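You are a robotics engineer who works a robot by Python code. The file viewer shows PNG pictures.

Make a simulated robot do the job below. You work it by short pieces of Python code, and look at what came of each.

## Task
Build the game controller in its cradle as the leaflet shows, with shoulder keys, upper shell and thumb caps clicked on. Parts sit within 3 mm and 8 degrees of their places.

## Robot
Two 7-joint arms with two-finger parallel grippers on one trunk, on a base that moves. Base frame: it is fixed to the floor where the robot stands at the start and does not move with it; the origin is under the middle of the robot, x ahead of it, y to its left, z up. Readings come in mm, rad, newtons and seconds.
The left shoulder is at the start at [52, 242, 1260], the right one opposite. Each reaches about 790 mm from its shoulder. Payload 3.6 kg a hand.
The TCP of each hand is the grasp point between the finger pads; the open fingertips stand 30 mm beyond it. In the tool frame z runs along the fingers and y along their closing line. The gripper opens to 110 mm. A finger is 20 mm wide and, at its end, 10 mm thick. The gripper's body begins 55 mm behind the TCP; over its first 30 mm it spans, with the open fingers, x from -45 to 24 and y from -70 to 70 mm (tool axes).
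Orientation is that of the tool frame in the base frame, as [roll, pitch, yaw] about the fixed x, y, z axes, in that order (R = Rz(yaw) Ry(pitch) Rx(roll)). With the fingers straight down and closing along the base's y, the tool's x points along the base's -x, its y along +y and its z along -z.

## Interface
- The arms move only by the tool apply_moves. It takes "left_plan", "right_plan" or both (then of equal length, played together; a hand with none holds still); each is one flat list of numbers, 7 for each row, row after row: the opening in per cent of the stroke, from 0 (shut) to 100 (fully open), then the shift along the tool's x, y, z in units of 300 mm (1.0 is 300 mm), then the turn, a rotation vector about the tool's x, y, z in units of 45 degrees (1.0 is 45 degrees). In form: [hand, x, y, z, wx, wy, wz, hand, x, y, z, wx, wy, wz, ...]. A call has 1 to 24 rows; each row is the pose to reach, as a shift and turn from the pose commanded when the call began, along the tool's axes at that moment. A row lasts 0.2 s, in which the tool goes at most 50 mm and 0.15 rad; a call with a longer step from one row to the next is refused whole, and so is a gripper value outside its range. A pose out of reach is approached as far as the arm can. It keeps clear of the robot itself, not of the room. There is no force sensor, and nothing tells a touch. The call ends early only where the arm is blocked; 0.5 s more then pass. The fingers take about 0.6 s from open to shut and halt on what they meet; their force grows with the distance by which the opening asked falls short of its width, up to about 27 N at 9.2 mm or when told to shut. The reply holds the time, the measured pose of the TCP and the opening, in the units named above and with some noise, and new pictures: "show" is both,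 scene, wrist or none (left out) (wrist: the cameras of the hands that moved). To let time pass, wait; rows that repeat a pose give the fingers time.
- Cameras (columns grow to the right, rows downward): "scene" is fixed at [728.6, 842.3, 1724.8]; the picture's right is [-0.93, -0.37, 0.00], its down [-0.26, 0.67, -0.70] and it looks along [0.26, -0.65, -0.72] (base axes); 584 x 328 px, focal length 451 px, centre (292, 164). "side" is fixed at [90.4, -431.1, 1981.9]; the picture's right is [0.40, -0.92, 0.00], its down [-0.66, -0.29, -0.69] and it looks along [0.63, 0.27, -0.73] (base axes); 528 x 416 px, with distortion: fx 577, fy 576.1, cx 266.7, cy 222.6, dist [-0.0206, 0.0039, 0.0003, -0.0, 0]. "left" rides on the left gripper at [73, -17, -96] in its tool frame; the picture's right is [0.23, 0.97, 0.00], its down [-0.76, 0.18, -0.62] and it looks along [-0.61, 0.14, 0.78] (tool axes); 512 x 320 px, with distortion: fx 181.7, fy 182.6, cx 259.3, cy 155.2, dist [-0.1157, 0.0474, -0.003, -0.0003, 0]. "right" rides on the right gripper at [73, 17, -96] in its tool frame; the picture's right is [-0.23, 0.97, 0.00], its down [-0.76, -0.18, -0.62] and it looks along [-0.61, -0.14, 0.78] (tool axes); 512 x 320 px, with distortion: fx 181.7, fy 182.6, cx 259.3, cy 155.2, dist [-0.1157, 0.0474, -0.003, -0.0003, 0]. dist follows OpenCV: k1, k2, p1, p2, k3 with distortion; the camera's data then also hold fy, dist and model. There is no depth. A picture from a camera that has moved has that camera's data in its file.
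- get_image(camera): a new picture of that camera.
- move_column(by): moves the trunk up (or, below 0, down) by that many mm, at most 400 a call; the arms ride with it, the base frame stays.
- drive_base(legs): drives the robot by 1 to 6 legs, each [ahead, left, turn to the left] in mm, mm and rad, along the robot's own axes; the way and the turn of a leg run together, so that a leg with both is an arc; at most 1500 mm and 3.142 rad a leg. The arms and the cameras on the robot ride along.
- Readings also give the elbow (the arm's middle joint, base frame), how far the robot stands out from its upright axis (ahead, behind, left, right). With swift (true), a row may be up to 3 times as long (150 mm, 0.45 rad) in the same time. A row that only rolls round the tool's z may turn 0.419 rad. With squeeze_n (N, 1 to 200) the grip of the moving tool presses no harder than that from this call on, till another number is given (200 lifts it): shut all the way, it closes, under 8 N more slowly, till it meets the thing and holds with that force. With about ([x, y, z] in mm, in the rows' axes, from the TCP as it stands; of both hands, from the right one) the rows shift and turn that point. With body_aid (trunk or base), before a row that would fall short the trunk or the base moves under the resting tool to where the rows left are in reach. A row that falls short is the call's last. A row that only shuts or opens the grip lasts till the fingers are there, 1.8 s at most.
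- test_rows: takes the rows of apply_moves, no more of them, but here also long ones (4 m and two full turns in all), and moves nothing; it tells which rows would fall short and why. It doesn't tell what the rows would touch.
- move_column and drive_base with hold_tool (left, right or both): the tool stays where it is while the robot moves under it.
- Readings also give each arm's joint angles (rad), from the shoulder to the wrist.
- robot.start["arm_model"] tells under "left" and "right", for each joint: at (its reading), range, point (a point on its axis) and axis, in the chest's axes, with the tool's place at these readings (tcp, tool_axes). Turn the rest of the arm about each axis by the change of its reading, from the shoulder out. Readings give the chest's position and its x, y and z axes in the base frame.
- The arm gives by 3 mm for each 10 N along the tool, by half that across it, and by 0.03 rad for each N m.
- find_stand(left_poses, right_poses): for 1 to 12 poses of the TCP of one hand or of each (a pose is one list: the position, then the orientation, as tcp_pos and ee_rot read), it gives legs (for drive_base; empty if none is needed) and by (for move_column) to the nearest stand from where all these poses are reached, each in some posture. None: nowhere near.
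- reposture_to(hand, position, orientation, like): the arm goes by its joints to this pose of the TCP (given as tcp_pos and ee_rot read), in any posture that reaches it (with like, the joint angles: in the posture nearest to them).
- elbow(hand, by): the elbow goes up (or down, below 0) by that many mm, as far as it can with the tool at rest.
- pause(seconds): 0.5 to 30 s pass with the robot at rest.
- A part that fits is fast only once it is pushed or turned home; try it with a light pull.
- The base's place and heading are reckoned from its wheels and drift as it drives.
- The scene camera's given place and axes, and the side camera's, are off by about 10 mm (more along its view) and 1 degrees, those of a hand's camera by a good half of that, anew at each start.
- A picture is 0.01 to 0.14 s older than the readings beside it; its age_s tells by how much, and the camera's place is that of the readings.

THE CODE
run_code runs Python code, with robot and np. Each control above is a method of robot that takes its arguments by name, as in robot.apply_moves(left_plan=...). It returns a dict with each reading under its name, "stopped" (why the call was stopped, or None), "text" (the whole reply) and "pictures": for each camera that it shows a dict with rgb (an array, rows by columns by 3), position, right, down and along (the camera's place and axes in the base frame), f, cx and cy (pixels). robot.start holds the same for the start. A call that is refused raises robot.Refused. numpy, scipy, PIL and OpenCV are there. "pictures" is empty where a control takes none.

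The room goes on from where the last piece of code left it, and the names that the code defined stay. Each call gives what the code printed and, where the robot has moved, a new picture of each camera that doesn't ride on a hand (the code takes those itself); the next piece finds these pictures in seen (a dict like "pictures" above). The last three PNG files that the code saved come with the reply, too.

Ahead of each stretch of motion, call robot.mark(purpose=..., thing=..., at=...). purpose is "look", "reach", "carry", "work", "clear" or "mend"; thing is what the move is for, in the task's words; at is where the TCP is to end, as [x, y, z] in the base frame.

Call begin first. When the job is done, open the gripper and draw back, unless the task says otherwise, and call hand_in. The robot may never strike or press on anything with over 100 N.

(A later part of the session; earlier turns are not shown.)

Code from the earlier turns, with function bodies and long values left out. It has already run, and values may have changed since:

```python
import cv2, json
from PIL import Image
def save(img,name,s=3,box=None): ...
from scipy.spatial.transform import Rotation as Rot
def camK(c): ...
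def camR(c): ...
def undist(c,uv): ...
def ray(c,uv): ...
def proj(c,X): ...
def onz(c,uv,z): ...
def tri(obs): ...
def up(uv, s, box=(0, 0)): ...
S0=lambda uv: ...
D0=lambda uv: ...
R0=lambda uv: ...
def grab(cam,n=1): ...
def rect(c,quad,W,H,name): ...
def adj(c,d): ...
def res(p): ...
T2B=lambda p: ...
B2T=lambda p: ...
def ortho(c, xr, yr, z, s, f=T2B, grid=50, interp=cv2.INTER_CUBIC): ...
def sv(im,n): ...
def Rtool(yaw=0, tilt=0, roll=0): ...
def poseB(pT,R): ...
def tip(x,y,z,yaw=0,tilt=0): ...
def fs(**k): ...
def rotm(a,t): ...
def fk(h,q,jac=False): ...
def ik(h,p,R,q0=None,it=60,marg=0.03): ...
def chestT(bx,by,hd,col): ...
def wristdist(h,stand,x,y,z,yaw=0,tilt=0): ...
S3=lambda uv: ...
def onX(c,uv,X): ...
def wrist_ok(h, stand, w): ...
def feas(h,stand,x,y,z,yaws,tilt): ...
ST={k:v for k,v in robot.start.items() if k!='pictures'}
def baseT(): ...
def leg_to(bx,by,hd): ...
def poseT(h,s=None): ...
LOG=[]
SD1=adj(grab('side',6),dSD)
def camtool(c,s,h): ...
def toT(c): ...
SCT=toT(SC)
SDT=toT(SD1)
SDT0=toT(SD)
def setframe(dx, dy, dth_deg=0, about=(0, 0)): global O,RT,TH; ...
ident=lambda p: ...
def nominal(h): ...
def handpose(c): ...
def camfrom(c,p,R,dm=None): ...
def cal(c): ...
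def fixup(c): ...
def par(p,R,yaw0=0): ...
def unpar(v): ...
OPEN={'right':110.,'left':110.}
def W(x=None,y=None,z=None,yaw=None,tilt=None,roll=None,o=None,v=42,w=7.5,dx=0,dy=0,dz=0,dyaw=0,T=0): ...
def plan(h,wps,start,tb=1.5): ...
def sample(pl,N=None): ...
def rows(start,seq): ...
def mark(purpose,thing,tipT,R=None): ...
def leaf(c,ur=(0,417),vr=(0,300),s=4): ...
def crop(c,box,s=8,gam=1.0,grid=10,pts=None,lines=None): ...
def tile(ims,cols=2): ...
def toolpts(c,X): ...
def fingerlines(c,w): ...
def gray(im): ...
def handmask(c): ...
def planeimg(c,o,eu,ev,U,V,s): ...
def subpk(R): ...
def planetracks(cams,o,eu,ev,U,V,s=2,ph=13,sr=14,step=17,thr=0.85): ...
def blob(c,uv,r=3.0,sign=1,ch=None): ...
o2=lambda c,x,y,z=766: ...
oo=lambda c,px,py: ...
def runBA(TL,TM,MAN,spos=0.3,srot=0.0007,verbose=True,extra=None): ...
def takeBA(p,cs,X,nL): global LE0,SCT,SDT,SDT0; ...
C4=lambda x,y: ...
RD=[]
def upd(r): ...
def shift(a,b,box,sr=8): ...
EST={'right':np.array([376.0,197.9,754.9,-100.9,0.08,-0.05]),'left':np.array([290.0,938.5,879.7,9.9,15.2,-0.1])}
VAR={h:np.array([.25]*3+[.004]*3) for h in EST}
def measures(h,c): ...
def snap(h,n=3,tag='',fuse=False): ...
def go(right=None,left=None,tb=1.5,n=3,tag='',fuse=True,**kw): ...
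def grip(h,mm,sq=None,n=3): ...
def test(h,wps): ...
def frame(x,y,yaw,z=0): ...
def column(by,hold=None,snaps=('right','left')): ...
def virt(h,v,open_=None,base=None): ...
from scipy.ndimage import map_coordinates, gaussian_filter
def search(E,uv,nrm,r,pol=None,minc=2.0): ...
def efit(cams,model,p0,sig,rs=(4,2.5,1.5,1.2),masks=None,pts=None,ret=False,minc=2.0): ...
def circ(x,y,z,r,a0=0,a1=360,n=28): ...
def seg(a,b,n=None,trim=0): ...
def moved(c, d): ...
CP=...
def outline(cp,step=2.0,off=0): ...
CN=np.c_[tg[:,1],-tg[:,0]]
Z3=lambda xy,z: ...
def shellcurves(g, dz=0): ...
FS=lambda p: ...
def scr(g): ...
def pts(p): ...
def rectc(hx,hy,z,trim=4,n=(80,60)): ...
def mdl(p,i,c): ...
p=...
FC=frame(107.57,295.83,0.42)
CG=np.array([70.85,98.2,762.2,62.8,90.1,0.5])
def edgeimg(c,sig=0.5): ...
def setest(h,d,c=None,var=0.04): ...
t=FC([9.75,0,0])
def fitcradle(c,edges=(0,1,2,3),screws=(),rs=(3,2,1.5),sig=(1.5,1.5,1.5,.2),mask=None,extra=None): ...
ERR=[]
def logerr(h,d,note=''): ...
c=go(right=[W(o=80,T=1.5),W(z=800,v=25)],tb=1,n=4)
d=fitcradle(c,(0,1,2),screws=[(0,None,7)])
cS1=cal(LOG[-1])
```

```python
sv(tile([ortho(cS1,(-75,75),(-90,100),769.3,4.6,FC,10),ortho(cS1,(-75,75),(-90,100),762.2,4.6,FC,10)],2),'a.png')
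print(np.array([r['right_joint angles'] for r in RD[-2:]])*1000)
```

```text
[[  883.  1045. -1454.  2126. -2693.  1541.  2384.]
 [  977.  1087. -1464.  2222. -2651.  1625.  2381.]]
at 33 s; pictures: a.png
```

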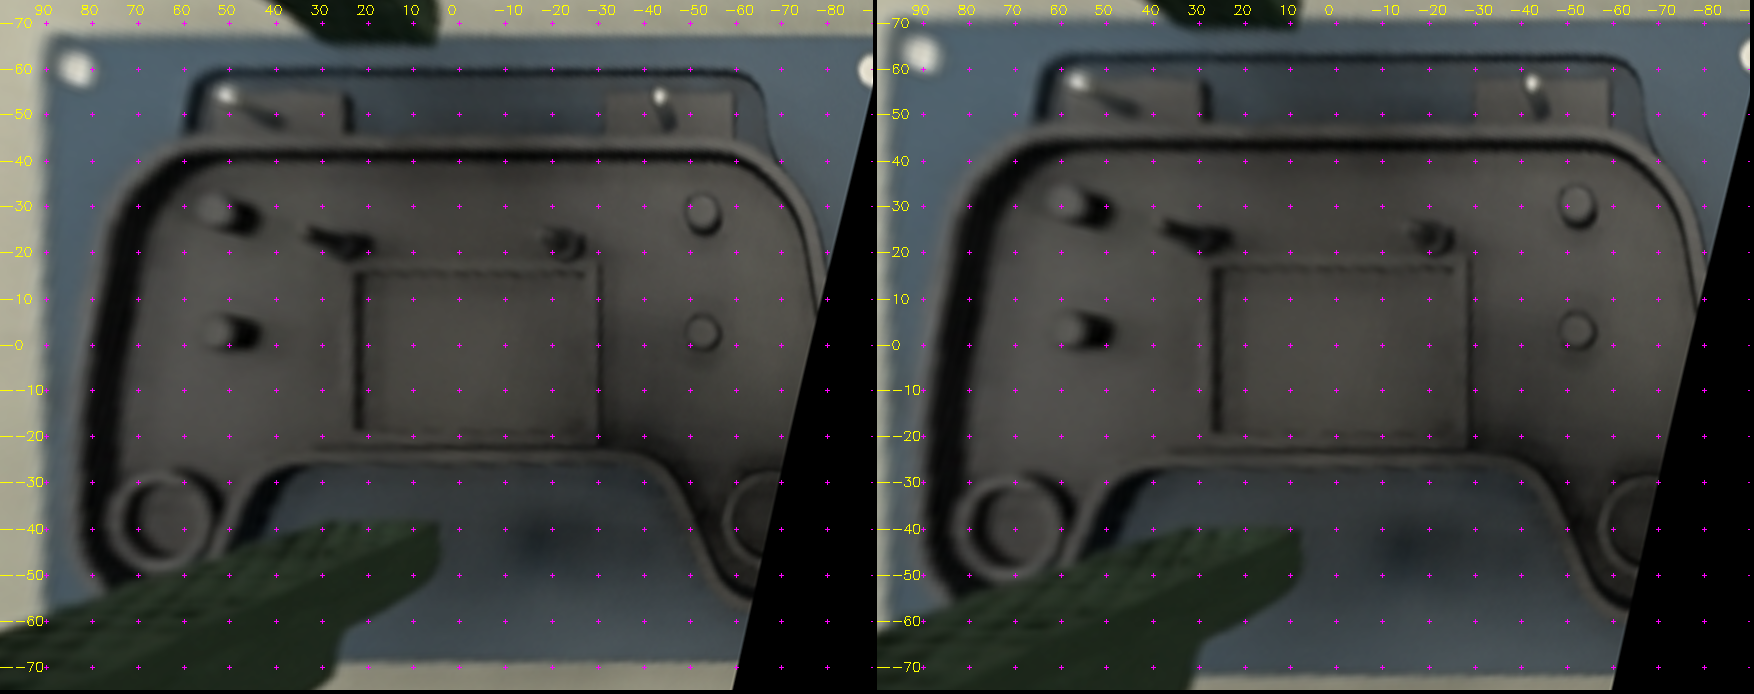

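```python
mark('reach','battery',[239.5,464.5,753,-190,0,0])
c=go(right=[W(239.5,464.5,795,-190,0,0,o=66)])
cB1=c
sv(tile([crop(c,(100,0,430,215),3,0.8),ortho(c,(190,290),(410,520),757,6,ident,10)]),'a.png'); sv(ortho(c,(20,300),(380,620),757,4,ident,20),'b.png')
```

```text
right #20 t=36.5 rows=13 est [ 239.65  464.86  795.91 -189.82    0.01   -0.1 ] meas-pred [ 0.21  0.5   1.28  0.24  0.01 -0.13] open 67.2 q [ 1.32  0.45 -1.67  1.58 -2.38  1.57  1.02] chz 1211.1
at 37 s; pictures: scene, side, a.png, b.png
```

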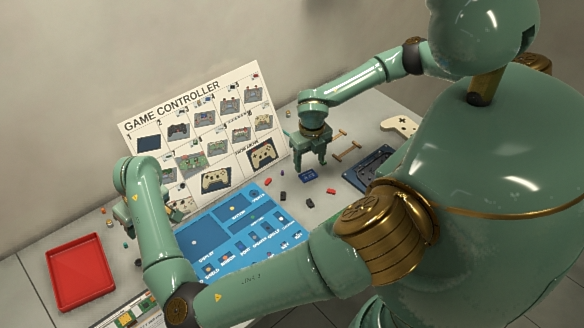

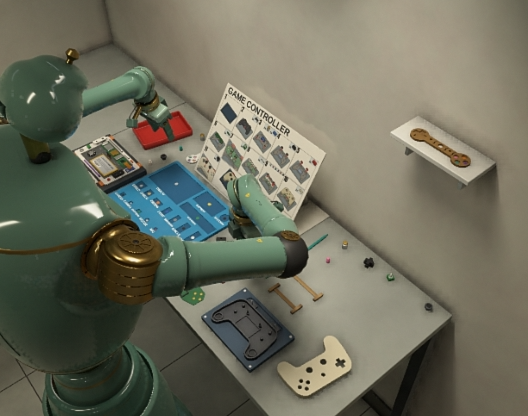

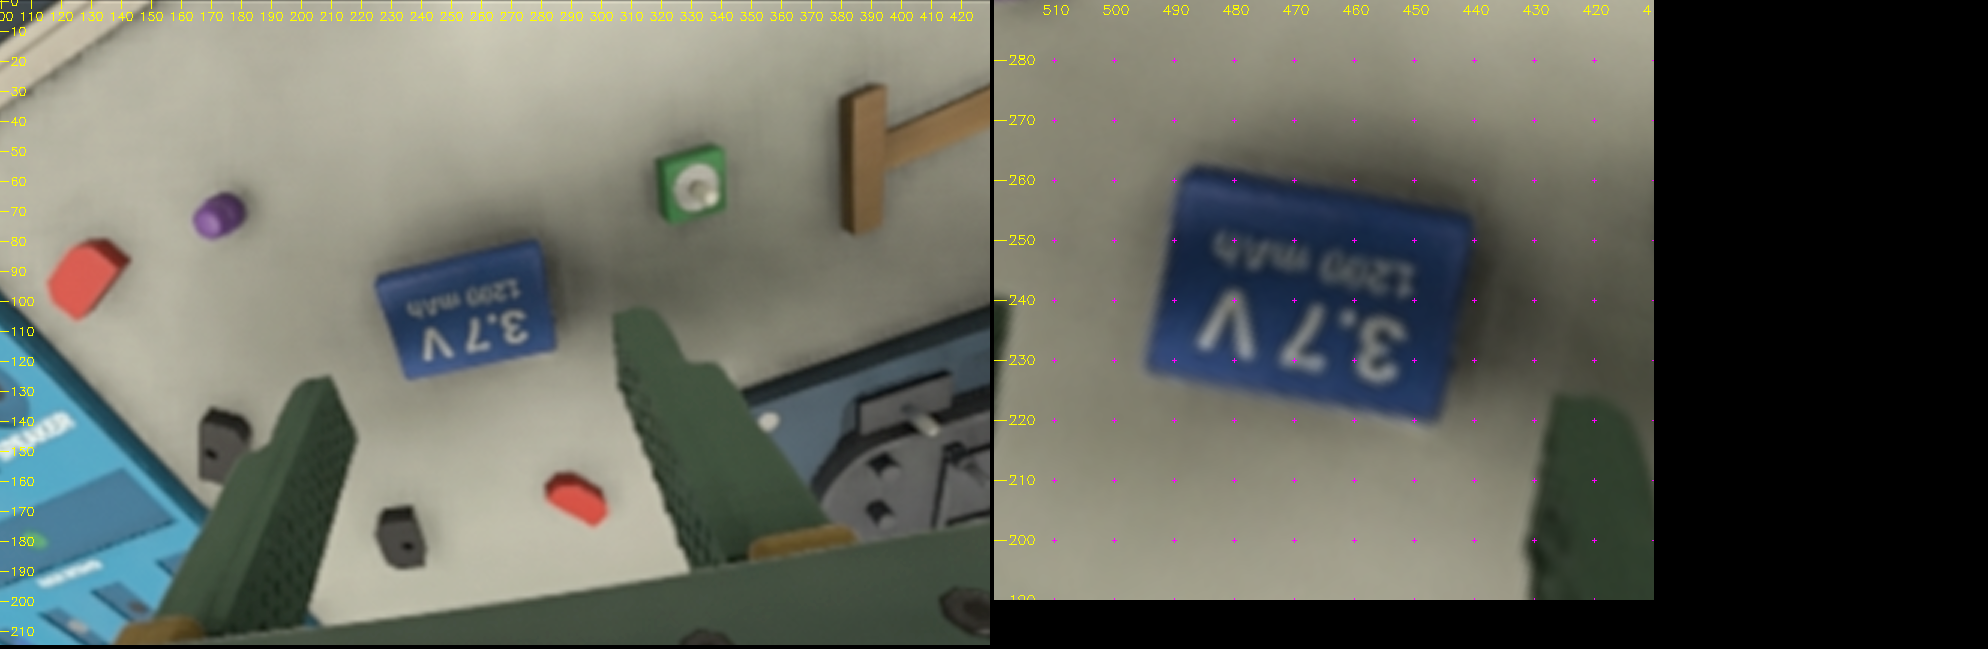

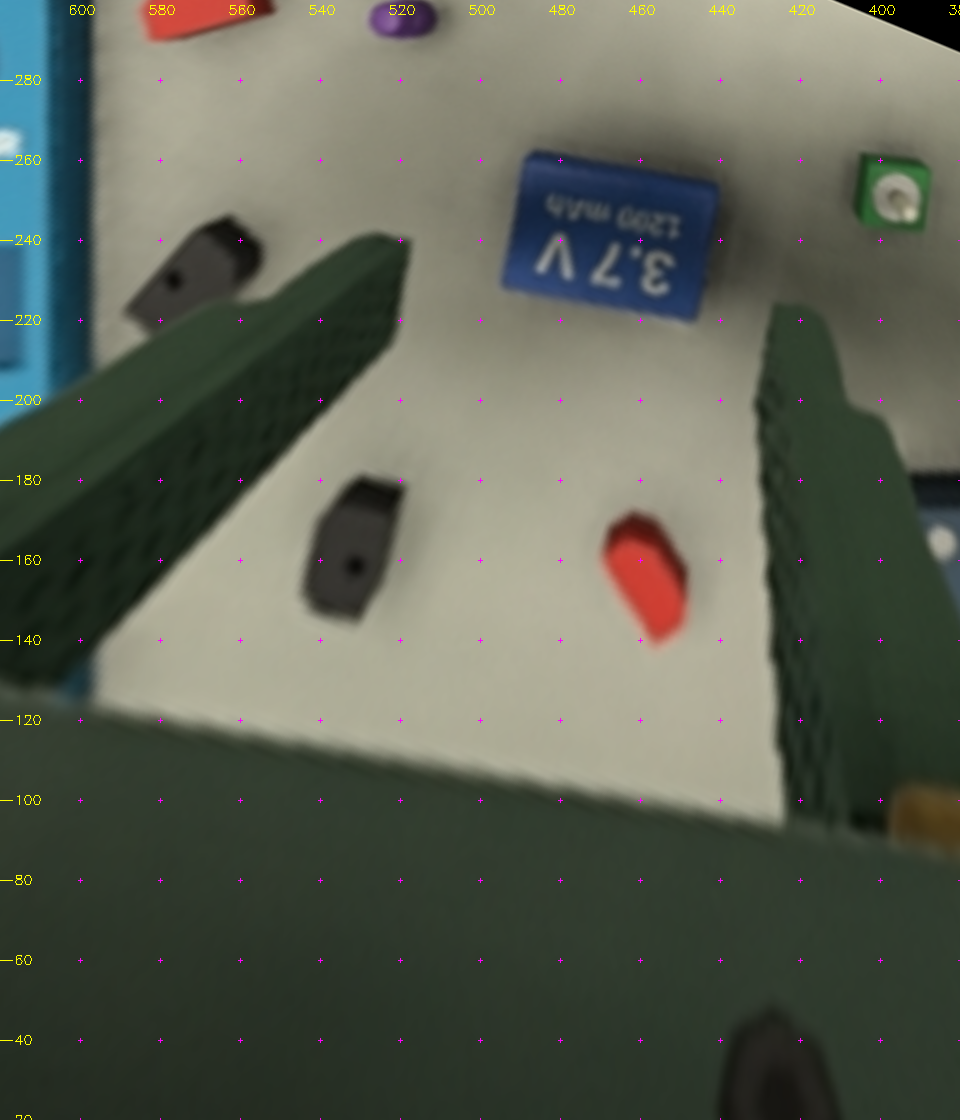

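```python
ZT=750.3
def prism(poly,z0,z1,C,sel=None,n=None,top=False,trim=0.8,smooth=False):
    """silhouette of an upright prism (poly CCW, table frame) seen from C; pol -1.. left to caller"""
    poly=np.array(poly,float); q=np.roll(poly,-1,0); d=q-poly; nr=np.c_[d[:,1],-d[:,0]]
    face=((np.array(C[:2])-poly)*nr).sum(1)>0 if sel is None else sel[0]
    ns=[max(2,int(np.linalg.norm(a)/1.0)) for a in d] if sel is None else sel[1]
    cv=[]
    for i in range(len(poly)):
        z=z0 if face[i] else z1; L=np.linalg.norm(d[i]); t=min(trim,L*0.25)
        cv.append((seg((*poly[i],z),(*q[i],z),ns[i],t),0))
        if face[i] and top: cv.append((seg((*poly[i],z1),(*q[i],z1),ns[i],t),0))
        if face[i]!=face[i-1]: cv.append((seg((*poly[i],z0),(*poly[i],z1),6,0.8),0))
    return cv,(face,ns)
def boxp(hx,hy): return np.array([(hx,-hy),(hx,hy),(-hx,hy),(-hx,-hy)],float)
def xy(F,p): return F(Z3(np.array(p,float),0))[:,:2]
class Sel(dict):
    def prism(s,key,poly,z0,z1,C,**k):
        cv,s[key]=prism(poly,z0,z1,C,s.get(key),**k); return cv
S_=Sel()
def mdl(p,i,c):
    c=moved(c,p[6+3*i:9+3*i]); cv=S_.prism(i,xy(frame(*p[:3]),boxp(p[3],p[4])),ZT,ZT+p[5],c['position'],trim=2)
    if i==0: cv=cv+[(FC(seg((CG[0],40,ZT),(CG[0],90,ZT),30)),0)]
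    return c,cv
sb=blob(cB1,(356,140.3),5)
p=efit([cB1,SDT,SCT],mdl,np.r_[240,467,-10,16,24,7,np.zeros(9)],np.r_[2,2,2,2,2,2,[.7]*3,[.5]*6],rs=(3,2,1.5),pts=lambda q:(proj(moved(cB1,q[6:9]),FC(scr(CG))[2])[0]-sb)/0.12)
print(p,efit.sd,efit.info,sep='\n'); pB=p.copy()
sv(crop(cB1,(210,60,420,160),6,lines=efit.lines[0]),'a.png')
sv(tile([ortho(cS1,(-35,35),(-40,40),z,8,FC,5) for z in(761.5,765)]),'b.png')
```

```text
Traceback (most recent call last):
  File "code34", line 26, in efit
    uv,pol=pr(p,i); tg=np.concatenate([np.gradient(u,axis=0) for u in uv]); tg/=np.linalg.norm(tg,axis=1,keepdims=True)+1e-9
           ~~^^^^^
  File "code34", line 22, in pr
    c,cv=model(p,i,cams[i]); uv=[proj(c,x) for x,_ in cv]; return uv,[s for _,s in cv]
         ~~~~~^^^^^^^^^^^^^
  File "code44", line 22, in mdl
    c=moved(c,p[6+3*i:9+3*i]); cv=S_.prism(i,xy(frame(*p[:3]),boxp(p[3],p[4])),ZT,ZT+p[5],c['position'],trim=2)
  File "code34", line 48, in moved
    Rz=Rot.from_euler('z',d[3] if len(d)>3 else 0,degrees=True).as_matrix(); tipp=c['p']+30*c['R'][:,2]
                                                                                  ~^^^^^
KeyError: 'p'
at 37 s; pictures: none, as the robot has not moved
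```

```python
def moved(c,d):
    c=dict(c)
    if 'hand' not in c: c['position']=c['position']+np.array(d[:3]); return c
    Rz=rotm([0,0,1],np.radians(d[3] if len(d)>3 else 0)); tipp=c['p']+30*c['R'][:,2]
    c['p']=tipp+np.array(d[:3])+Rz@(c['p']-tipp); c['R']=Rz@c['R']; return cal(c)
S_=Sel()
p=efit([cB1,SDT,SCT],mdl,np.r_[240,467,-10,16,24,7,np.zeros(9)],np.r_[2,2,2,2,2,2,[.7]*3,[.5]*6],rs=(3,2,1.5),pts=lambda q:(proj(moved(cB1,q[6:9]),FC(scr(CG))[2])[0]-sb)/0.12)
print(p,efit.sd,efit.info,sep='\n'); pB=p.copy()
sv(crop(cB1,(210,60,420,160),5,lines=efit.lines[0]),'a.png')
sv(tile([ortho(cS1,(-35,35),(-40,40),z,8,FC,5) for z in(761.5,765)]),'b.png')
```

```text
[241.19 467.07 -10.01  16.51  24.53   8.13   0.48  -0.    -0.33   0.42   0.51   0.4    0.17   0.29   0.07]
[0.15 0.2  0.12 0.1  0.09 0.32 0.25 0.14 0.32 0.25 0.29 0.41 0.29 0.32 0.4 ]
n=530 med=0.08px
at 37 s; pictures: a.png, b.png
```

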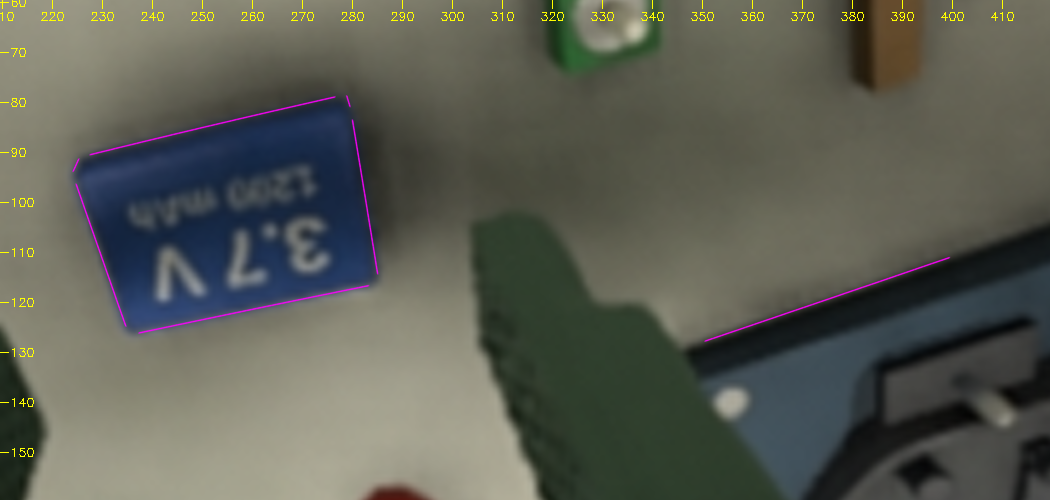

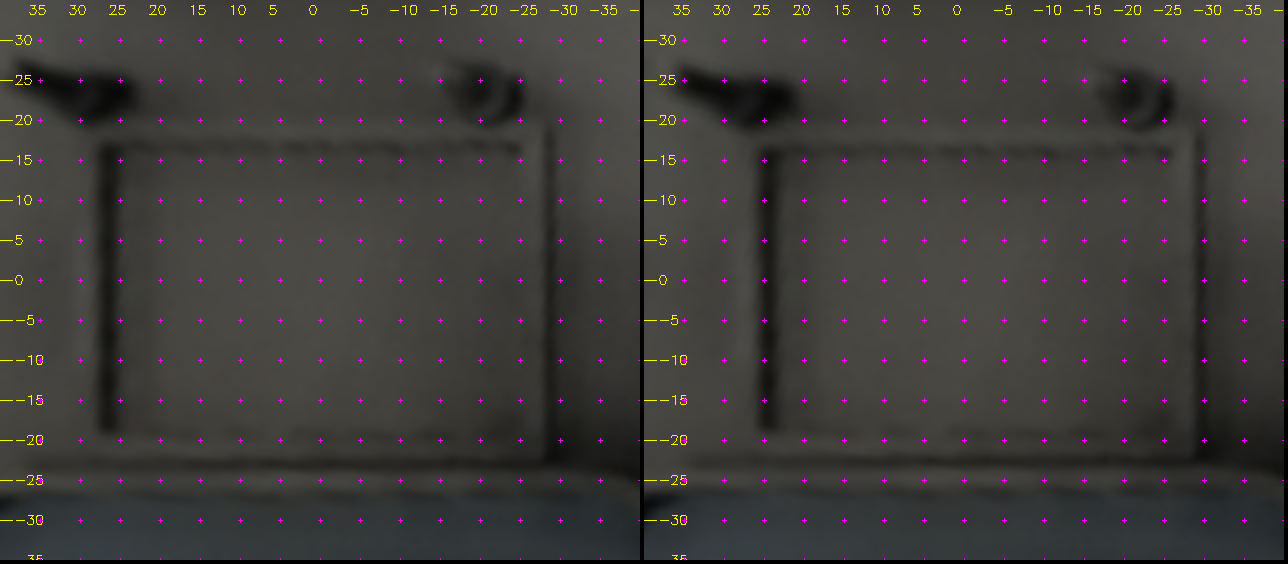

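```python
setest('right',pB[6:9],cB1,0.09)
c=go(right=[W(241.2,467.07,775,-190,0,0,o=60,v=25),W(z=753.8,v=12)],fuse=False)
def fitprism(c,F,poly,h,sig=(1.5,1.5,1.5,1),rs=(3,2,1.5),z0=None,trim=1.5,mask=None,top=False):
    S_=Sel(); z0=ZT if z0 is None else z0
    d=efit([c],lambda q,i,c:(moved(c,q),S_.prism(0,xy(F,poly),z0,z0+h,c['position'],trim=trim,top=top)),np.zeros(4),sig,rs=rs,masks=None if mask is None else [mask])
    print('hand vs part',d,'sd',efit.sd,efit.info); return d
d=fitprism(c,frame(*pB[:3]),boxp(16.4,24.4),8.1)
sv(crop(c,(190,60,350,190),5,lines=efit.lines[0]),'a.png')
```

```text
right #21 t=38.1 rows=5 est [ 241.2   467.07  753.8  -190.      0.      0.  ] meas-pred [ 0.91  0.37 -2.07 -0.19 -0.13  0.43] open 59.8 q [ 1.24  0.4  -1.68  1.46 -2.41  1.49  1.01] chz 1211.1
hand vs part [ 0.5  -0.   -2.05 -0.24] sd [0.09 0.06 0.16 0.11] n=144 med=0.08px
at 38 s; pictures: scene, side, a.png
```

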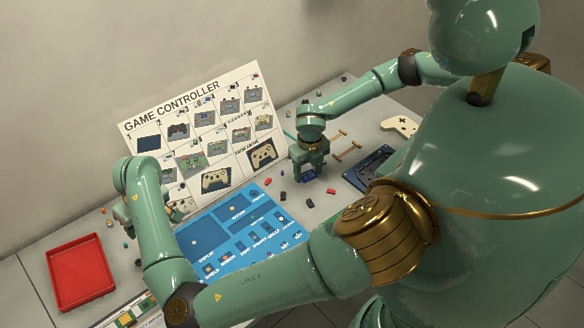

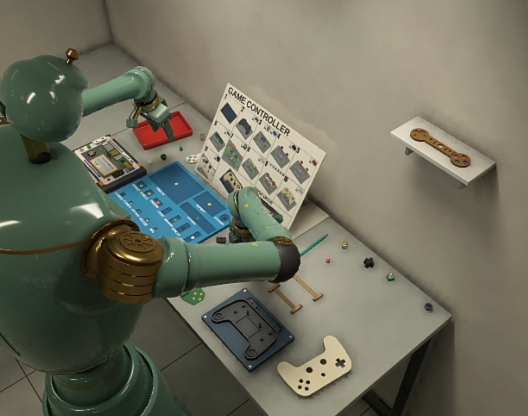

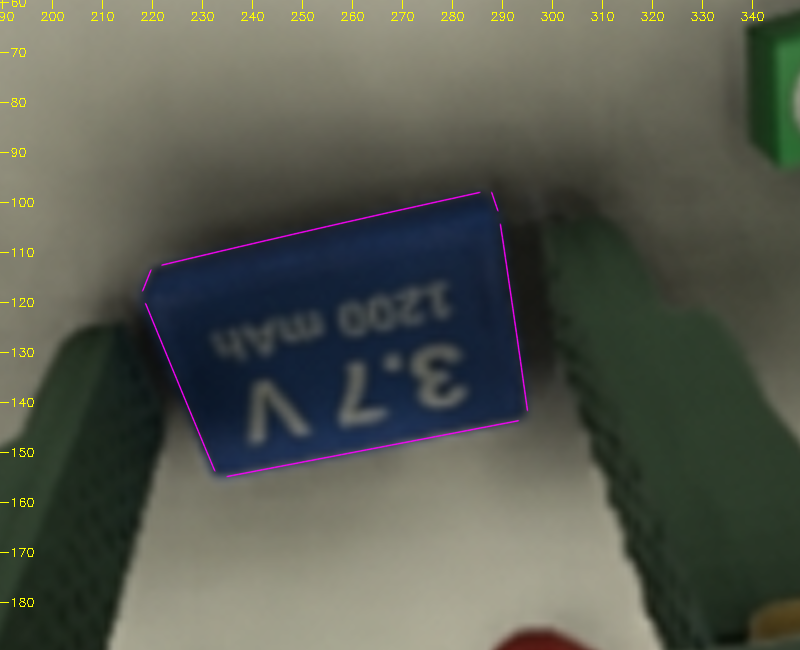

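```python
c2=snap('right',1); print(shift(c,c2,(225,110,290,150)))
setest('right',d,c); logerr('right',d,'down 42 at v12')
c=go(right=[W(241.2,467.07,753.6,-190,0,0,o=53,T=1)],tb=1,fuse=False)
d=fitprism(c,frame(*pB[:3]),boxp(16.4,24.4),8.1)
```

```text
(array([0.  , 0.03], dtype=float32), 0.9989703297615051)
right #23 t=39.0 rows=2 est [ 241.2   467.07  753.6  -190.      0.      0.  ] meas-pred [-0.52  0.61  1.03  0.31 -0.24  0.05] open 53.0 q [ 1.24  0.41 -1.68  1.47 -2.41  1.49  1.02] chz 1211.1
hand vs part [-0.25  0.21  1.06  0.27] sd [0.09 0.14 0.17 0.12] n=105 med=0.06px
at 39 s; pictures: scene, side
```

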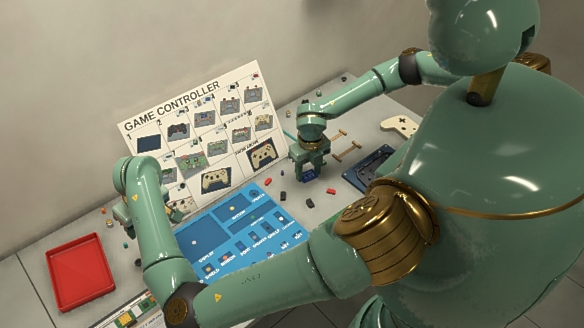

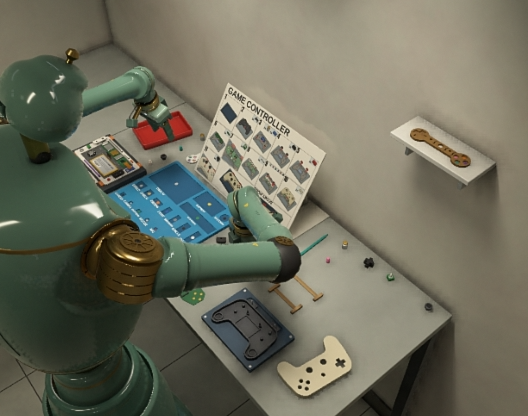

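```python
def grip(h,mm,sq=None,n=3,d=None):
    kw={} if sq is None else {'squeeze_n':sq}; s=EST[h].copy(); seq=[]
    if d is not None:
        EST[h]=s+np.r_[d,np.zeros(6-len(d))]; seq.append(np.r_[EST[h],OPEN[h]])
    seq.append(np.r_[EST[h],mm])
    r=upd(robot.apply_moves(**{h+'_plan':rows(s,seq)},**kw)); OPEN[h]=mm
    c=snap(h,n); print('%s #%d t=%.1f grip ->'%(h,c['id'],ST['clock']),ST[h+'_opening'],'meas-pred',np.round(c['dev'],2)); return c
setest('right',d,c)
c=grip('right',0,15,d=[0.2,-0.15,-0.7,-0.2]); cG=c
d=fitprism(c,frame(*pB[:3]),boxp(16.4,24.4),8.1)
t=FC([-1.6,0,0]); print(t)
test('right',[W(z=800),W(t[0]+10,t[1],800,0.42),W(z=770)])
```

```text
right #24 t=39.8 grip -> 49.3 meas-pred [-0.2  -0.62  0.75  0.02 -0.23  0.26]
hand vs part [-0.14  0.26  0.2  -0.37] sd [0.09 0.13 0.17 0.12] n=102 med=0.05px
[105.97 295.82   0.  ]
right 24 right hand would fall short: row 22, 23, 24 (row 22: joint 5, 7 at its end (1 is at the shoulder); short by 2.0 mm and 0.75 rad; another posture of the arm reaches the last pose; with body_aid the robot looks for a place from which the rows are in reach)
at 40 s; pictures: scene, side
```

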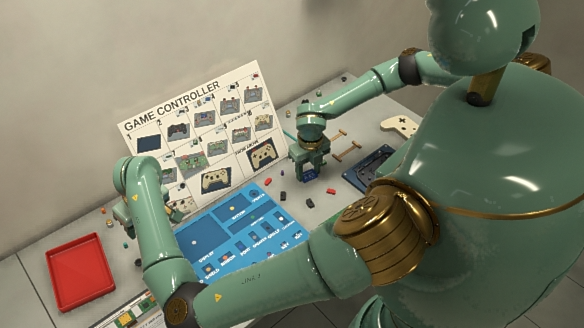

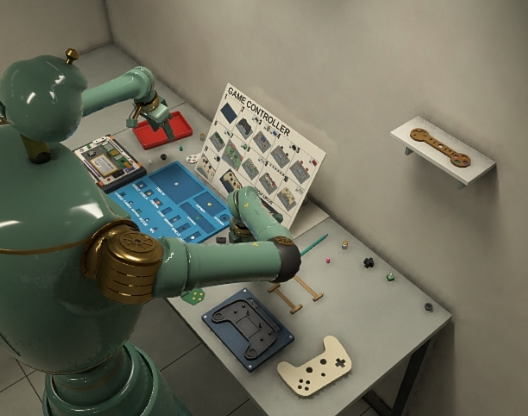

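```python
def rows(start,seq):
    p0,R0=unpar(start); out=[]; last=np.zeros(3)
    for v in seq:
        p,R=unpar(v); rv=Rot.from_matrix(R0.T@R).as_rotvec(); a=np.linalg.norm(rv)
        if a>1e-6:
            alt=rv*(1-2*np.pi/a)
            if np.linalg.norm(alt-last)<np.linalg.norm(rv-last): rv=alt
        last=rv; out+=[float(np.clip(v[6]/1.1,0,100))]+list(R0.T@(p-p0)/300)+list(rv/(np.pi/4))
    return [float(a) for a in out]
test('right',[W(z=800),W(t[0]+10,t[1],800,0.42),W(z=770)])
sv(crop(cG,(190,80,330,180),8,0.6,lines=efit.lines[0]+[(l,1) for l in fingerlines(cG,49.3)]),'a.png')
```

```text
right 24 every row is in reach
at 40 s; pictures: scene, side, a.png
```

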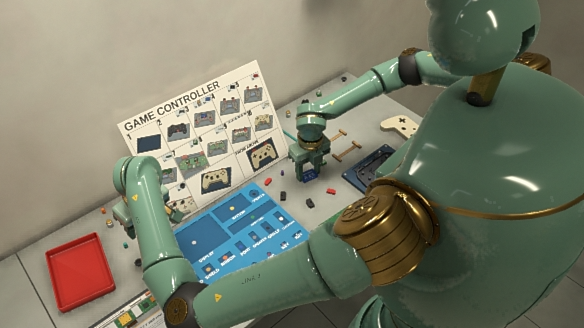

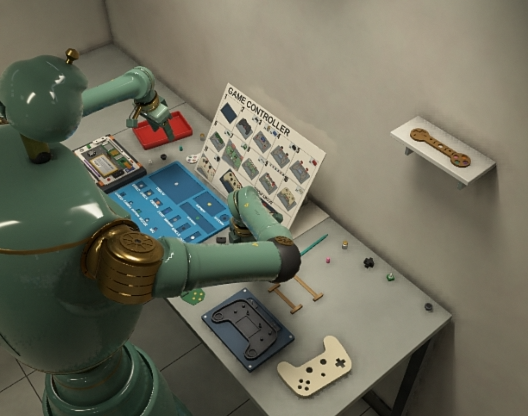

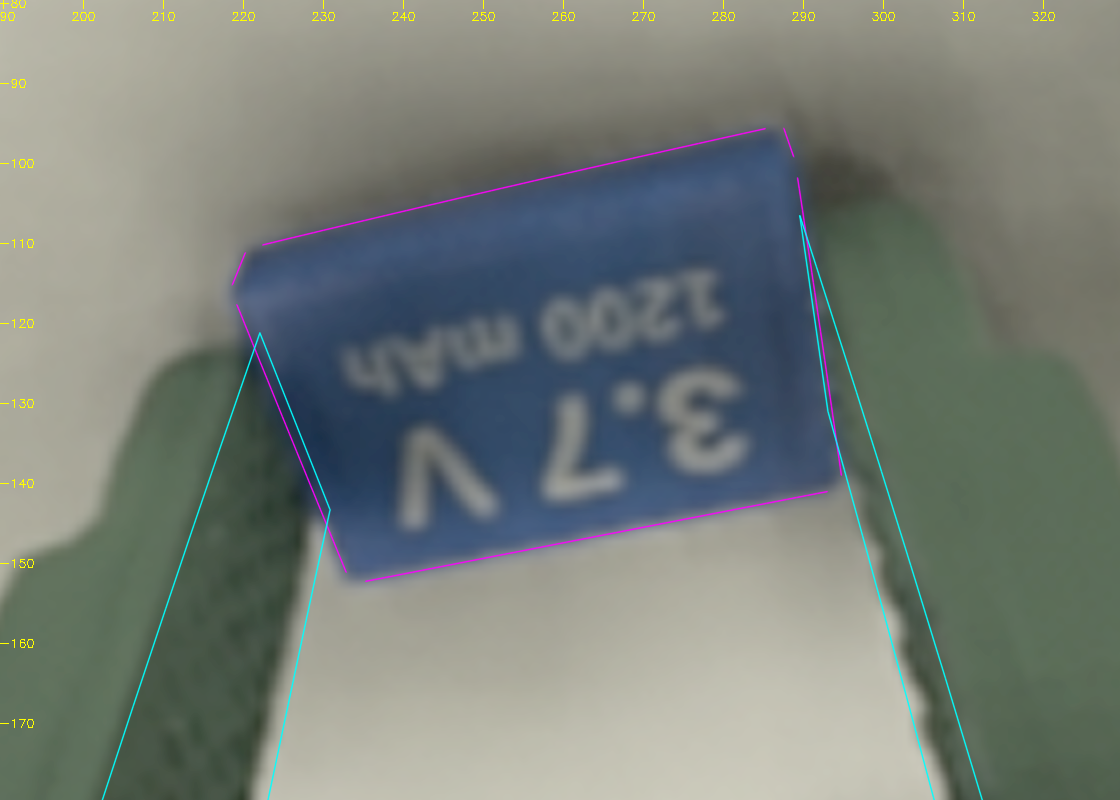

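```python
HELD={}
def hold(h,c,x,y,z,yaw):
    # part's origin and axes in the tool frame, from a camera pose registered to the part
    HELD[h]=(c['R'].T@(np.array([x,y,z])-c['p']),c['R'].T@rotm([0,0,1],np.radians(yaw))); print('held',HELD[h][0]-[0,0,30])
def aim(h,x,y,z,yaw,y0=None):
    R=rotm([0,0,1],np.radians(yaw))@HELD[h][1].T; return par(np.array([x,y,z])-R@HELD[h][0],R,EST[h][3] if y0 is None else y0)
def partnow(h,c=None):
    p,R=unpar(EST[h]) if c is None else (c['p'],c['R']); Rp=R@HELD[h][1]
    return p+R@HELD[h][0],Rot.from_matrix(Rp).as_euler('ZYX',degrees=True)
def WV(v,dz=0,**k): return W(v[0],v[1],v[2]+dz,v[3],v[4],v[5],**k)
hold('right',moved(cG,d),pB[0],pB[1],ZT,pB[2])
tg=aim('right',t[0],t[1],761.6,180.42,0); print(tg)
mark('carry','battery',tg)
c=go(right=[W(z=785,v=30),W(x=215,y=432,z=812,yaw=-165,w=8.2),WV(tg,45,w=8.2),WV(tg,15,v=20),WV(tg,10,v=4)])
sv(crop(c,(60,0,460,215),4,0.6,pts=proj(c,FC(scr(CG))),lines=[proj(c,FC(x)) for x in rectc(*CG[:3])]),'a.png')
```

```text
held [0.24 0.29 3.87]
[106.21 295.53 765.47   0.13  -0.     0.  ]
Traceback (most recent call last):
  File "code50", line 15, in <module>
    c=go(right=[W(z=785,v=30),W(x=215,y=432,z=812,yaw=-165,w=8.2),WV(tg,45,w=8.2),WV(tg,15,v=20),WV(tg,10,v=4)])
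                                                                                  ~~^^^^^^^^^^^^
TypeError: WV() got multiple values for argument 'v'
at 40 s; pictures: none, as the robot has not moved
```

```python
def WV(q,dz=0,**k): return W(q[0],q[1],q[2]+dz,q[3],q[4],q[5],**k)
c=go(right=[W(z=785,v=30),W(x=215,y=432,z=812,yaw=-165,w=8.2),WV(tg,45,w=8.2),WV(tg,15,v=20),WV(tg,10,v=4)])
sv(crop(c,(60,0,460,215),4,0.6,pts=proj(c,FC(scr(CG))),lines=[proj(c,FC(x)) for x in rectc(*CG[:3])]),'a.png')
```

```text
right #25 t=46.4 rows=29 est [105.05 294.82 776.25  -0.12   0.2   -0.22] meas-pred [-1.44 -0.89  0.98 -0.3   0.24 -0.26] open 49.2 q [ 1.55  0.97 -2.25  2.2  -2.52  1.19 -1.9 ] chz 1212.5
at 46 s; pictures: scene, side, a.png
```

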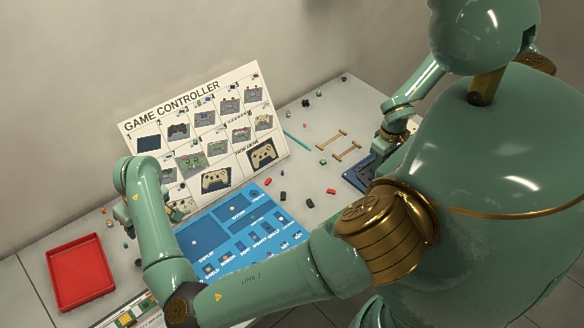

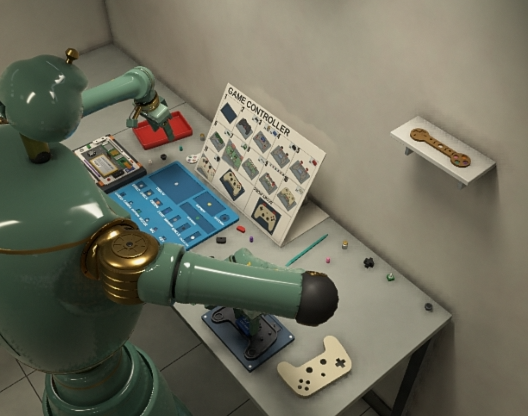

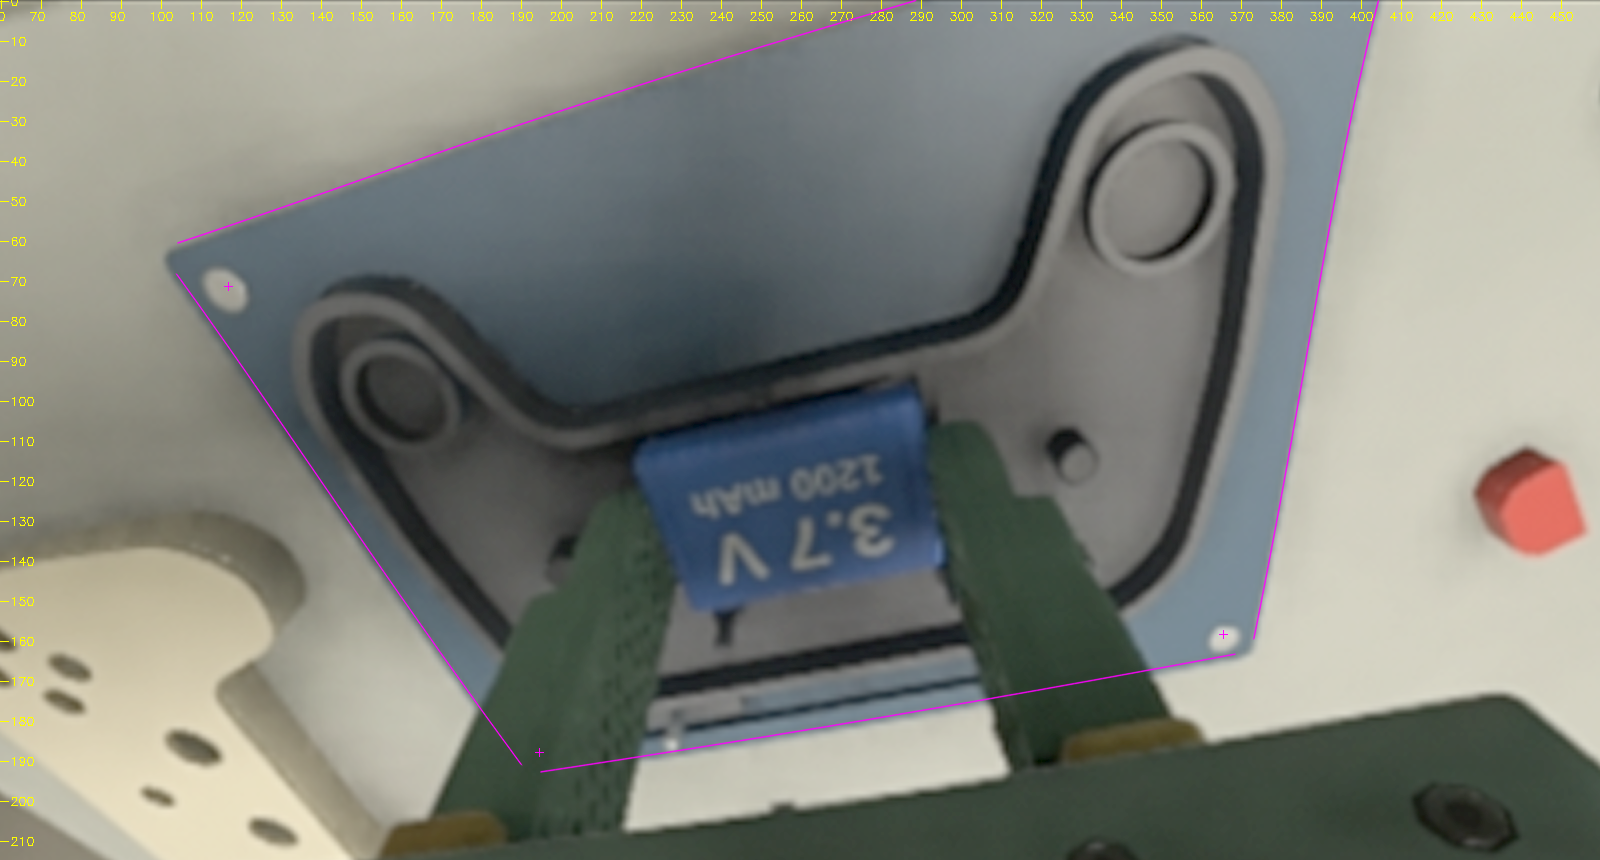

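```python
def moved(c,d):
    c=dict(c)
    if 'hand' not in c: c['position']=c['position']+np.array(d[:3]); return c
    v=par(c['p'],c['R'])+np.r_[d,np.zeros(6-len(d))]; c['p'],c['R']=unpar(v); return cal(c)
def setest(h,d,c=None,var=0.04):
    EST[h]=EST[h]+np.r_[d,np.zeros(6-len(d))]; VAR[h][:3]=var; VAR[h][3:]=0.003
    if c is not None: L=LOG[c['id']]; L['par']=EST[h].copy(); L['p'],L['R']=unpar(EST[h]); L['reg']=True; return cal(L)
def fitcradle(c,sig=(2,2,2,.3,.2,.2),rs=(4,2.5,1.5),mask=None,extra=None,skip=(),edges=(0,1,2,3),quiet=False):
    S=FC(scr(CG)); C=FC.inv(c['position']); m=handmask(c) if mask is None else mask
    face=[C[0]>CG[0],C[1]>CG[1],C[0]<-CG[0],C[1]<-CG[1]]; e=[FC(rectc(CG[0],CG[1],ZT if face[k] else CG[2])[k]) for k in edges]
    mod=lambda q,i,c:(moved(c,q),[(x,0) for x in e]+(extra or []))
    d=efit([c],mod,np.zeros(6),sig,rs=rs,masks=[m]); c1=moved(c,d); ob=[]
    for k in range(4):
        if k in skip: continue
        uv=proj(c1,S[k])[0]; r=np.linalg.norm(proj(c1,circ(*S[k],3.6))-uv,axis=1).max()
        u0,v0=int(uv[0]),int(uv[1]); rr=int(r)
        if u0-rr<2 or v0-rr<2 or u0+rr>509 or v0+rr>317 or not m[v0-rr:v0+rr+1,u0-rr:u0+rr+1].all(): continue
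        ob.append(k)
    ex=[(circ(*S[k],SCRR),0) for k in ob]
    d=efit([c],lambda q,i,c:(moved(c,d+q),[(x,0) for x in e]+ex+(extra or [])),np.zeros(6),sig,rs=(2,1.5),masks=[m])+d
    if not quiet: print('cradle fit',d,'sd',efit.sd,efit.info,'screws',ob)
    return d
# screw radius
c25=cal(LOG[25]); SCRR=3.0; d=fitcradle(c25)
q=efit([moved(c25,d)],lambda q,i,c:(c,[(circ(*(FC(scr(CG))[k]+[0,0,q[1]]),q[0]),0) for k in(1,2)]),[3,0],[1,1]); print(q,efit.info); SCRR=q[0]
d=fitcradle(c25); c25=setest('right',d,c25)
c19=cal(LOG[19]); c19=moved(c19,fitcradle(c19))
def shellcv(g,C):
    o=outline(CP+CN*g[13:,None]); inn=outline(CP+CN*g[13:,None],off=-g[12]); cv=[(Z3(o,g[0]),-1),(Z3(inn,g[0]),1)]
    for s in(-1,1):
        cv+=[(circ(g[1],s*g[2],g[3],g[4]),1),(circ(g[1],s*g[2],g[3],g[5]),-1),(circ(g[6],s*g[7],g[10],g[11],n=16),-1),(circ(g[8],s*g[9],g[10],g[11],n=16),-1)]
    return cv
uv=proj(c25,circ(0,300,760,5)); tgt=np.gradient(uv,axis=0); print('outward?',(np.c_[-tgt[:,1],tgt[:,0]]*(uv-uv.mean(0))).sum(1).mean())
```

```text
cradle fit [-0.33  0.39 -1.17 -0.05 -0.14 -0.09] sd [0.04 0.18 0.05 0.03 0.05 0.13] n=210 med=0.10px screws [1]
[ 3.38 -0.19] n=48 med=0.16px
cradle fit [-0.34  0.33 -1.14 -0.03 -0.17 -0.05] sd [0.04 0.17 0.04 0.03 0.04 0.12] n=210 med=0.08px screws [1]
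cradle fit [ 0.56  1.53 -1.28  0.03 -0.02 -0.01] sd [0.12 0.36 0.09 0.06 0.12 0.1 ] n=163 med=0.06px screws [2]
outward? 56.71368308473585
at 46 s; pictures: none, as the robot has not moved
```

```python
def cradlecv(c):
    C=FC.inv(c['position']); face=[C[0]>CG[0],C[1]>CG[1],C[0]<-CG[0],C[1]<-CG[1]]
    return [(FC(rectc(CG[0],CG[1],ZT if face[k] else CG[2])[k]),0) for k in range(4)]
def shellcv(g):
    cp=CP+CN*g[13:,None]; cp[:3,0]=cp[1,0]; cp[-3:,0]=cp[-2,0]
    o=outline(cp); inn=outline(cp,off=-g[12]); cv=[(Z3(o,g[0]),0),(Z3(inn,g[0]),1)]
    for s in(-1,1):
        cv+=[(circ(g[1],s*g[2],g[3],g[4]),1),(circ(g[1],s*g[2],g[3],g[5]),-1),(circ(g[6],s*g[7],g[10],g[11],n=16),-1),(circ(g[8],s*g[9],g[10],g[11],n=16),-1)]
    return cv
views=[c25,c19]; cc=[cradlecv(c)+[(circ(*FC(scr(CG))[k],SCRR),0) for k in ks] for c,ks in zip(views,[(1,2),(2,)])]
def mdl(p,i,c):
    F=frame(*p[:3]); return moved(c,p[3+6*i:9+6*i]),[(F(x),s) for x,s in shellcv(p[15:])]+cc[i]
t0=FC([9,0.3,0]); G0=np.r_[769.3,-46.5,66.8,767.5,8.6,10.7,19.6,52,-6.3,52,770.5,3.5,2.3,np.zeros(len(CP))+0.3]
p=efit(views,mdl,np.r_[t0[:2],0.42,np.zeros(12),G0],np.r_[1,1,1,[.5,.5,.5,.1,.1,.1]*2,[1.5]*4,.5,.5,[1.5]*5,.4,.4,0,0.5,0,[1.2]*(len(CP)-6),0,.5,0],rs=(2.2,1.8,1.5,1.2))
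print(FC.inv([p[0],p[1],0]),p[2],p[3:15],efit.info); print(p[15:28]); print(efit.sd[15:28]); print(p[28:]); GS=p[15:].copy(); FS=frame(*p[:3]); pS=p.copy()
sv(tile([crop(views[0],(120,0,390,190),4,0.6,lines=efit.lines[0]),crop(views[1],(170,0,340,190),4,0.6,lines=efit.lines[1])]),'a.png')
```

```text
[ 9.22 -0.02  0.  ] 0.41702139521068654 [ 0.12  0.22  0.09 -0.06 -0.14 -0.07 -0.48 -0.66  0.15  0.01 -0.01 -0.33] n=1213 med=0.12px
[767.4  -47.06  66.99 768.02   8.7   10.62  19.79  51.93  -6.41  51.99 770.05   2.81   0.05]
[0.14 0.25 0.09 0.18 0.04 0.04 0.27 0.11 0.25 0.1  0.26 0.04 0.03]
[ 0.3  -1.66  0.3  -1.37 -0.26  0.4   0.22  0.63 -0.16 -0.4  -1.71 -0.63 -1.21 -1.44 -1.43 -1.71  0.3  -1.71  0.3 ]
at 46 s; pictures: none, as the robot has not moved
```

```python
def shellcv(g):
    cp=CP+CN*g[13:,None]; cp[:3,0]=cp[1,0]; cp[-3:,0]=cp[-2,0]
    o=outline(cp); inn=outline(cp,off=-g[12]); cv=[(Z3(o,g[0]),-1),(Z3(inn,g[0]),1)]
    for s in(-1,1):
        cv+=[(circ(g[1],s*g[2],g[3],g[4]),1),(circ(g[1],s*g[2],g[3],g[5]),-1),(circ(g[6],s*g[7],g[10],g[11],n=16),-1),(circ(g[8],s*g[9],g[10],g[11],n=16),-1)]
    return cv
G0=np.r_[769.3,-47,67,768,8.7,10.7,19.8,52,-6.4,52,770.3,3.1,2.3,np.zeros(len(CP))+0.3]
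p=efit(views,mdl,np.r_[t0[:2],0.42,np.zeros(12),G0],np.r_[1,1,1,[.3,.3,.3,.05,.05,.05]*2,[1.5]*4,.5,.5,[1.5]*5,.2,.05,0,0.5,0,[1.2]*(len(CP)-6),0,.5,0],rs=(2,1.6,1.3,1.2))
print(FC.inv([p[0],p[1],0]),p[2],p[3:15],efit.info); print(p[15:28]); print(efit.sd[15:28]); print(p[28:]); GS=p[15:].copy(); FS=frame(*p[:3]); pS=p.copy()
sv(tile([crop(views[0],(120,0,390,190),4,0.6,lines=efit.lines[0]),crop(views[1],(170,0,340,190),4,0.6,lines=efit.lines[1])]),'a.png')
```

```text
[9.15 0.35 0.  ] 0.4868687376794528 [-0.02  0.04 -0.02  0.01  0.03 -0.02  0.02 -0.12  0.09  0.01  0.03  0.04] n=1345 med=0.15px
[771.32 -47.03  66.83 767.82   8.55  10.85  20.01  51.82  -6.11  51.84 770.33   2.8    2.59]
[0.11 0.26 0.08 0.15 0.04 0.04 0.28 0.1  0.26 0.09 0.23 0.04 0.03]
[ 0.3  -0.08  0.3   0.   -0.73 -0.31 -0.21  0.29 -0.37 -0.42 -0.62  0.11  0.14  0.51  0.49  0.11  0.3  -0.18  0.3 ]
at 46 s; pictures: none, as the robot has not moved
```

```python
def sv(im,n):
    if max(im.shape[:2])>1900: s=1900/max(im.shape[:2]); im=cv2.resize(im,None,fx=s,fy=s,interpolation=cv2.INTER_AREA)
    Image.fromarray(im).save(n)
def boost(im,lo=1,hi=99.5,g=0.8):
    a,b=np.percentile(im,[lo,hi]); return (np.clip((im.astype(float)-a)/(b-a),0,1)**g*255).astype(np.uint8)
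def orth(c,xr,yr,z,s,F=ident,grid=5,g=0.6):
    c=dict(c); c['rgb']=(255*(c['rgb']/255.)**g).astype(np.uint8); return ortho(c,xr,yr,z,s,F,grid)
c19=moved(c19,pS[9:15])
# held view 13, brought into the placed shell's frame by its own fit
c13=cal(LOG[13]); c13['p'],c13['R']=unpar(np.r_[FS([0.55,0,763.6]),90.45,0,0]); c13=cal(c13)
d13=efit([c13],lambda q,i,c:(moved(c,q),[(FS(x),s) for x,s in shellcv(GS)]),np.zeros(6),[2,2,2,.5,.3,.3],rs=(2.5,2,1.5,1.2)); print(d13,efit.info); c13=moved(c13,d13)
sv(tile([orth(c19,(-36,20),(-35,35),764.5,9,FS),orth(c13,(-36,20),(-35,35),764.5,9,FS)]),'a.png')
print('battery shift in hand',shift(cG,c25,(235,112,290,148)))
print('battery now',FS.inv(partnow('right')[0]),partnow('right')[1])
```

```text
[ 0.31  0.32  0.24 -0.11  0.04 -0.18] n=191 med=0.15px
battery shift in hand (array([-0.03, -0.01], dtype=float32), 0.8538778424263)
battery now [-12.24  -0.74 771.25] [-179.86    0.02    0.27]
at 46 s; pictures: a.png
```

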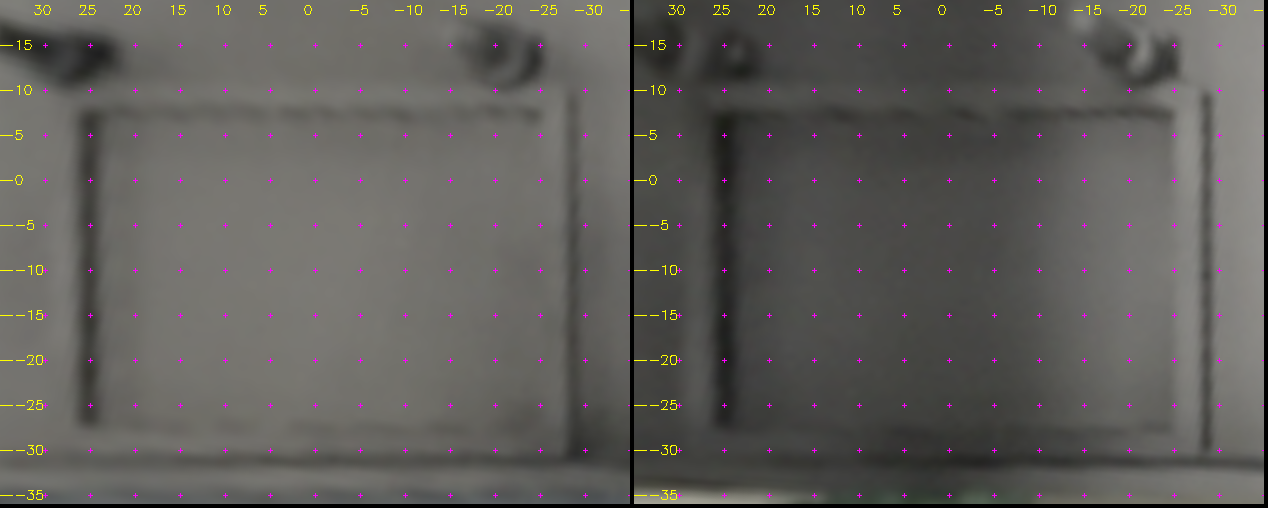

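```python
def reg(h,c,**k):
    d=fitcradle(c,**k); logerr(h,d); return setest(h,d,c)
def where(h,F=None):
    p,e=partnow(h); F=F or FS; print('part at',F.inv(p),'yaw,pitch,roll',e-[F.a[2],0,0])
t=FS([-10,0,0]); tg=aim('right',t[0],t[1],761.6,180.49)
c=go(right=[WV(tg,7.5,T=1),WV(tg,4.3,v=3)],tb=1,fuse=False); c=reg('right',c); where('right')
```

```text
right #26 t=47.4 rows=4 est [106.95 295.88 769.77   0.2    0.     0.  ] meas-pred [0.99 1.61 1.81 0.12 0.01 0.1 ] open 49.2 q [ 1.54  0.96 -2.25  2.18 -2.5   1.17 -1.92] chz 1212.6
cradle fit [ 0.67  1.21  0.76  0.03 -0.25  0.01] sd [0.04 0.18 0.05 0.03 0.05 0.13] n=206 med=0.10px screws [1]
part at [ -9.34   1.21 766.66] yaw,pitch,roll [-179.97   -0.25   -0.01]
at 47 s; pictures: scene, side
```

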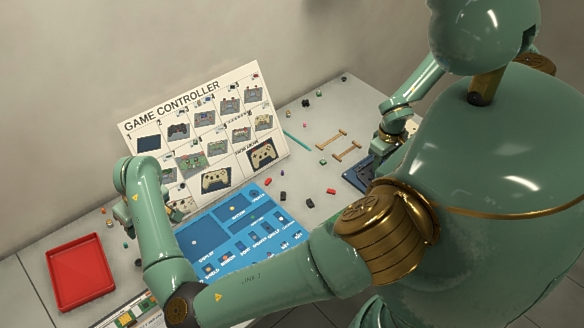

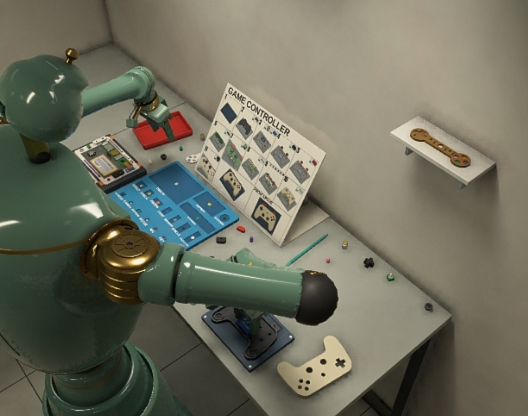

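```python
tg=aim('right',t[0],t[1],761.6,180.49)
c=go(right=[WV(tg,3.8,T=1)],tb=1,fuse=False); c=reg('right',c); where('right')
```

```text
right #27 t=47.8 rows=2 est [106.95 295.88 769.27   0.2    0.     0.  ] meas-pred [0.07 1.06 1.66 0.13 0.08 0.25] open 49.2 q [ 1.54  0.96 -2.25  2.18 -2.5   1.17 -1.91] chz 1212.6
cradle fit [ 0.69  1.26  1.13  0.05 -0.03  0.08] sd [0.04 0.19 0.05 0.03 0.05 0.13] n=206 med=0.10px screws [1]
part at [ -9.3    1.26 766.53] yaw,pitch,roll [-179.95   -0.03   -0.08]
at 48 s; pictures: scene, side
```

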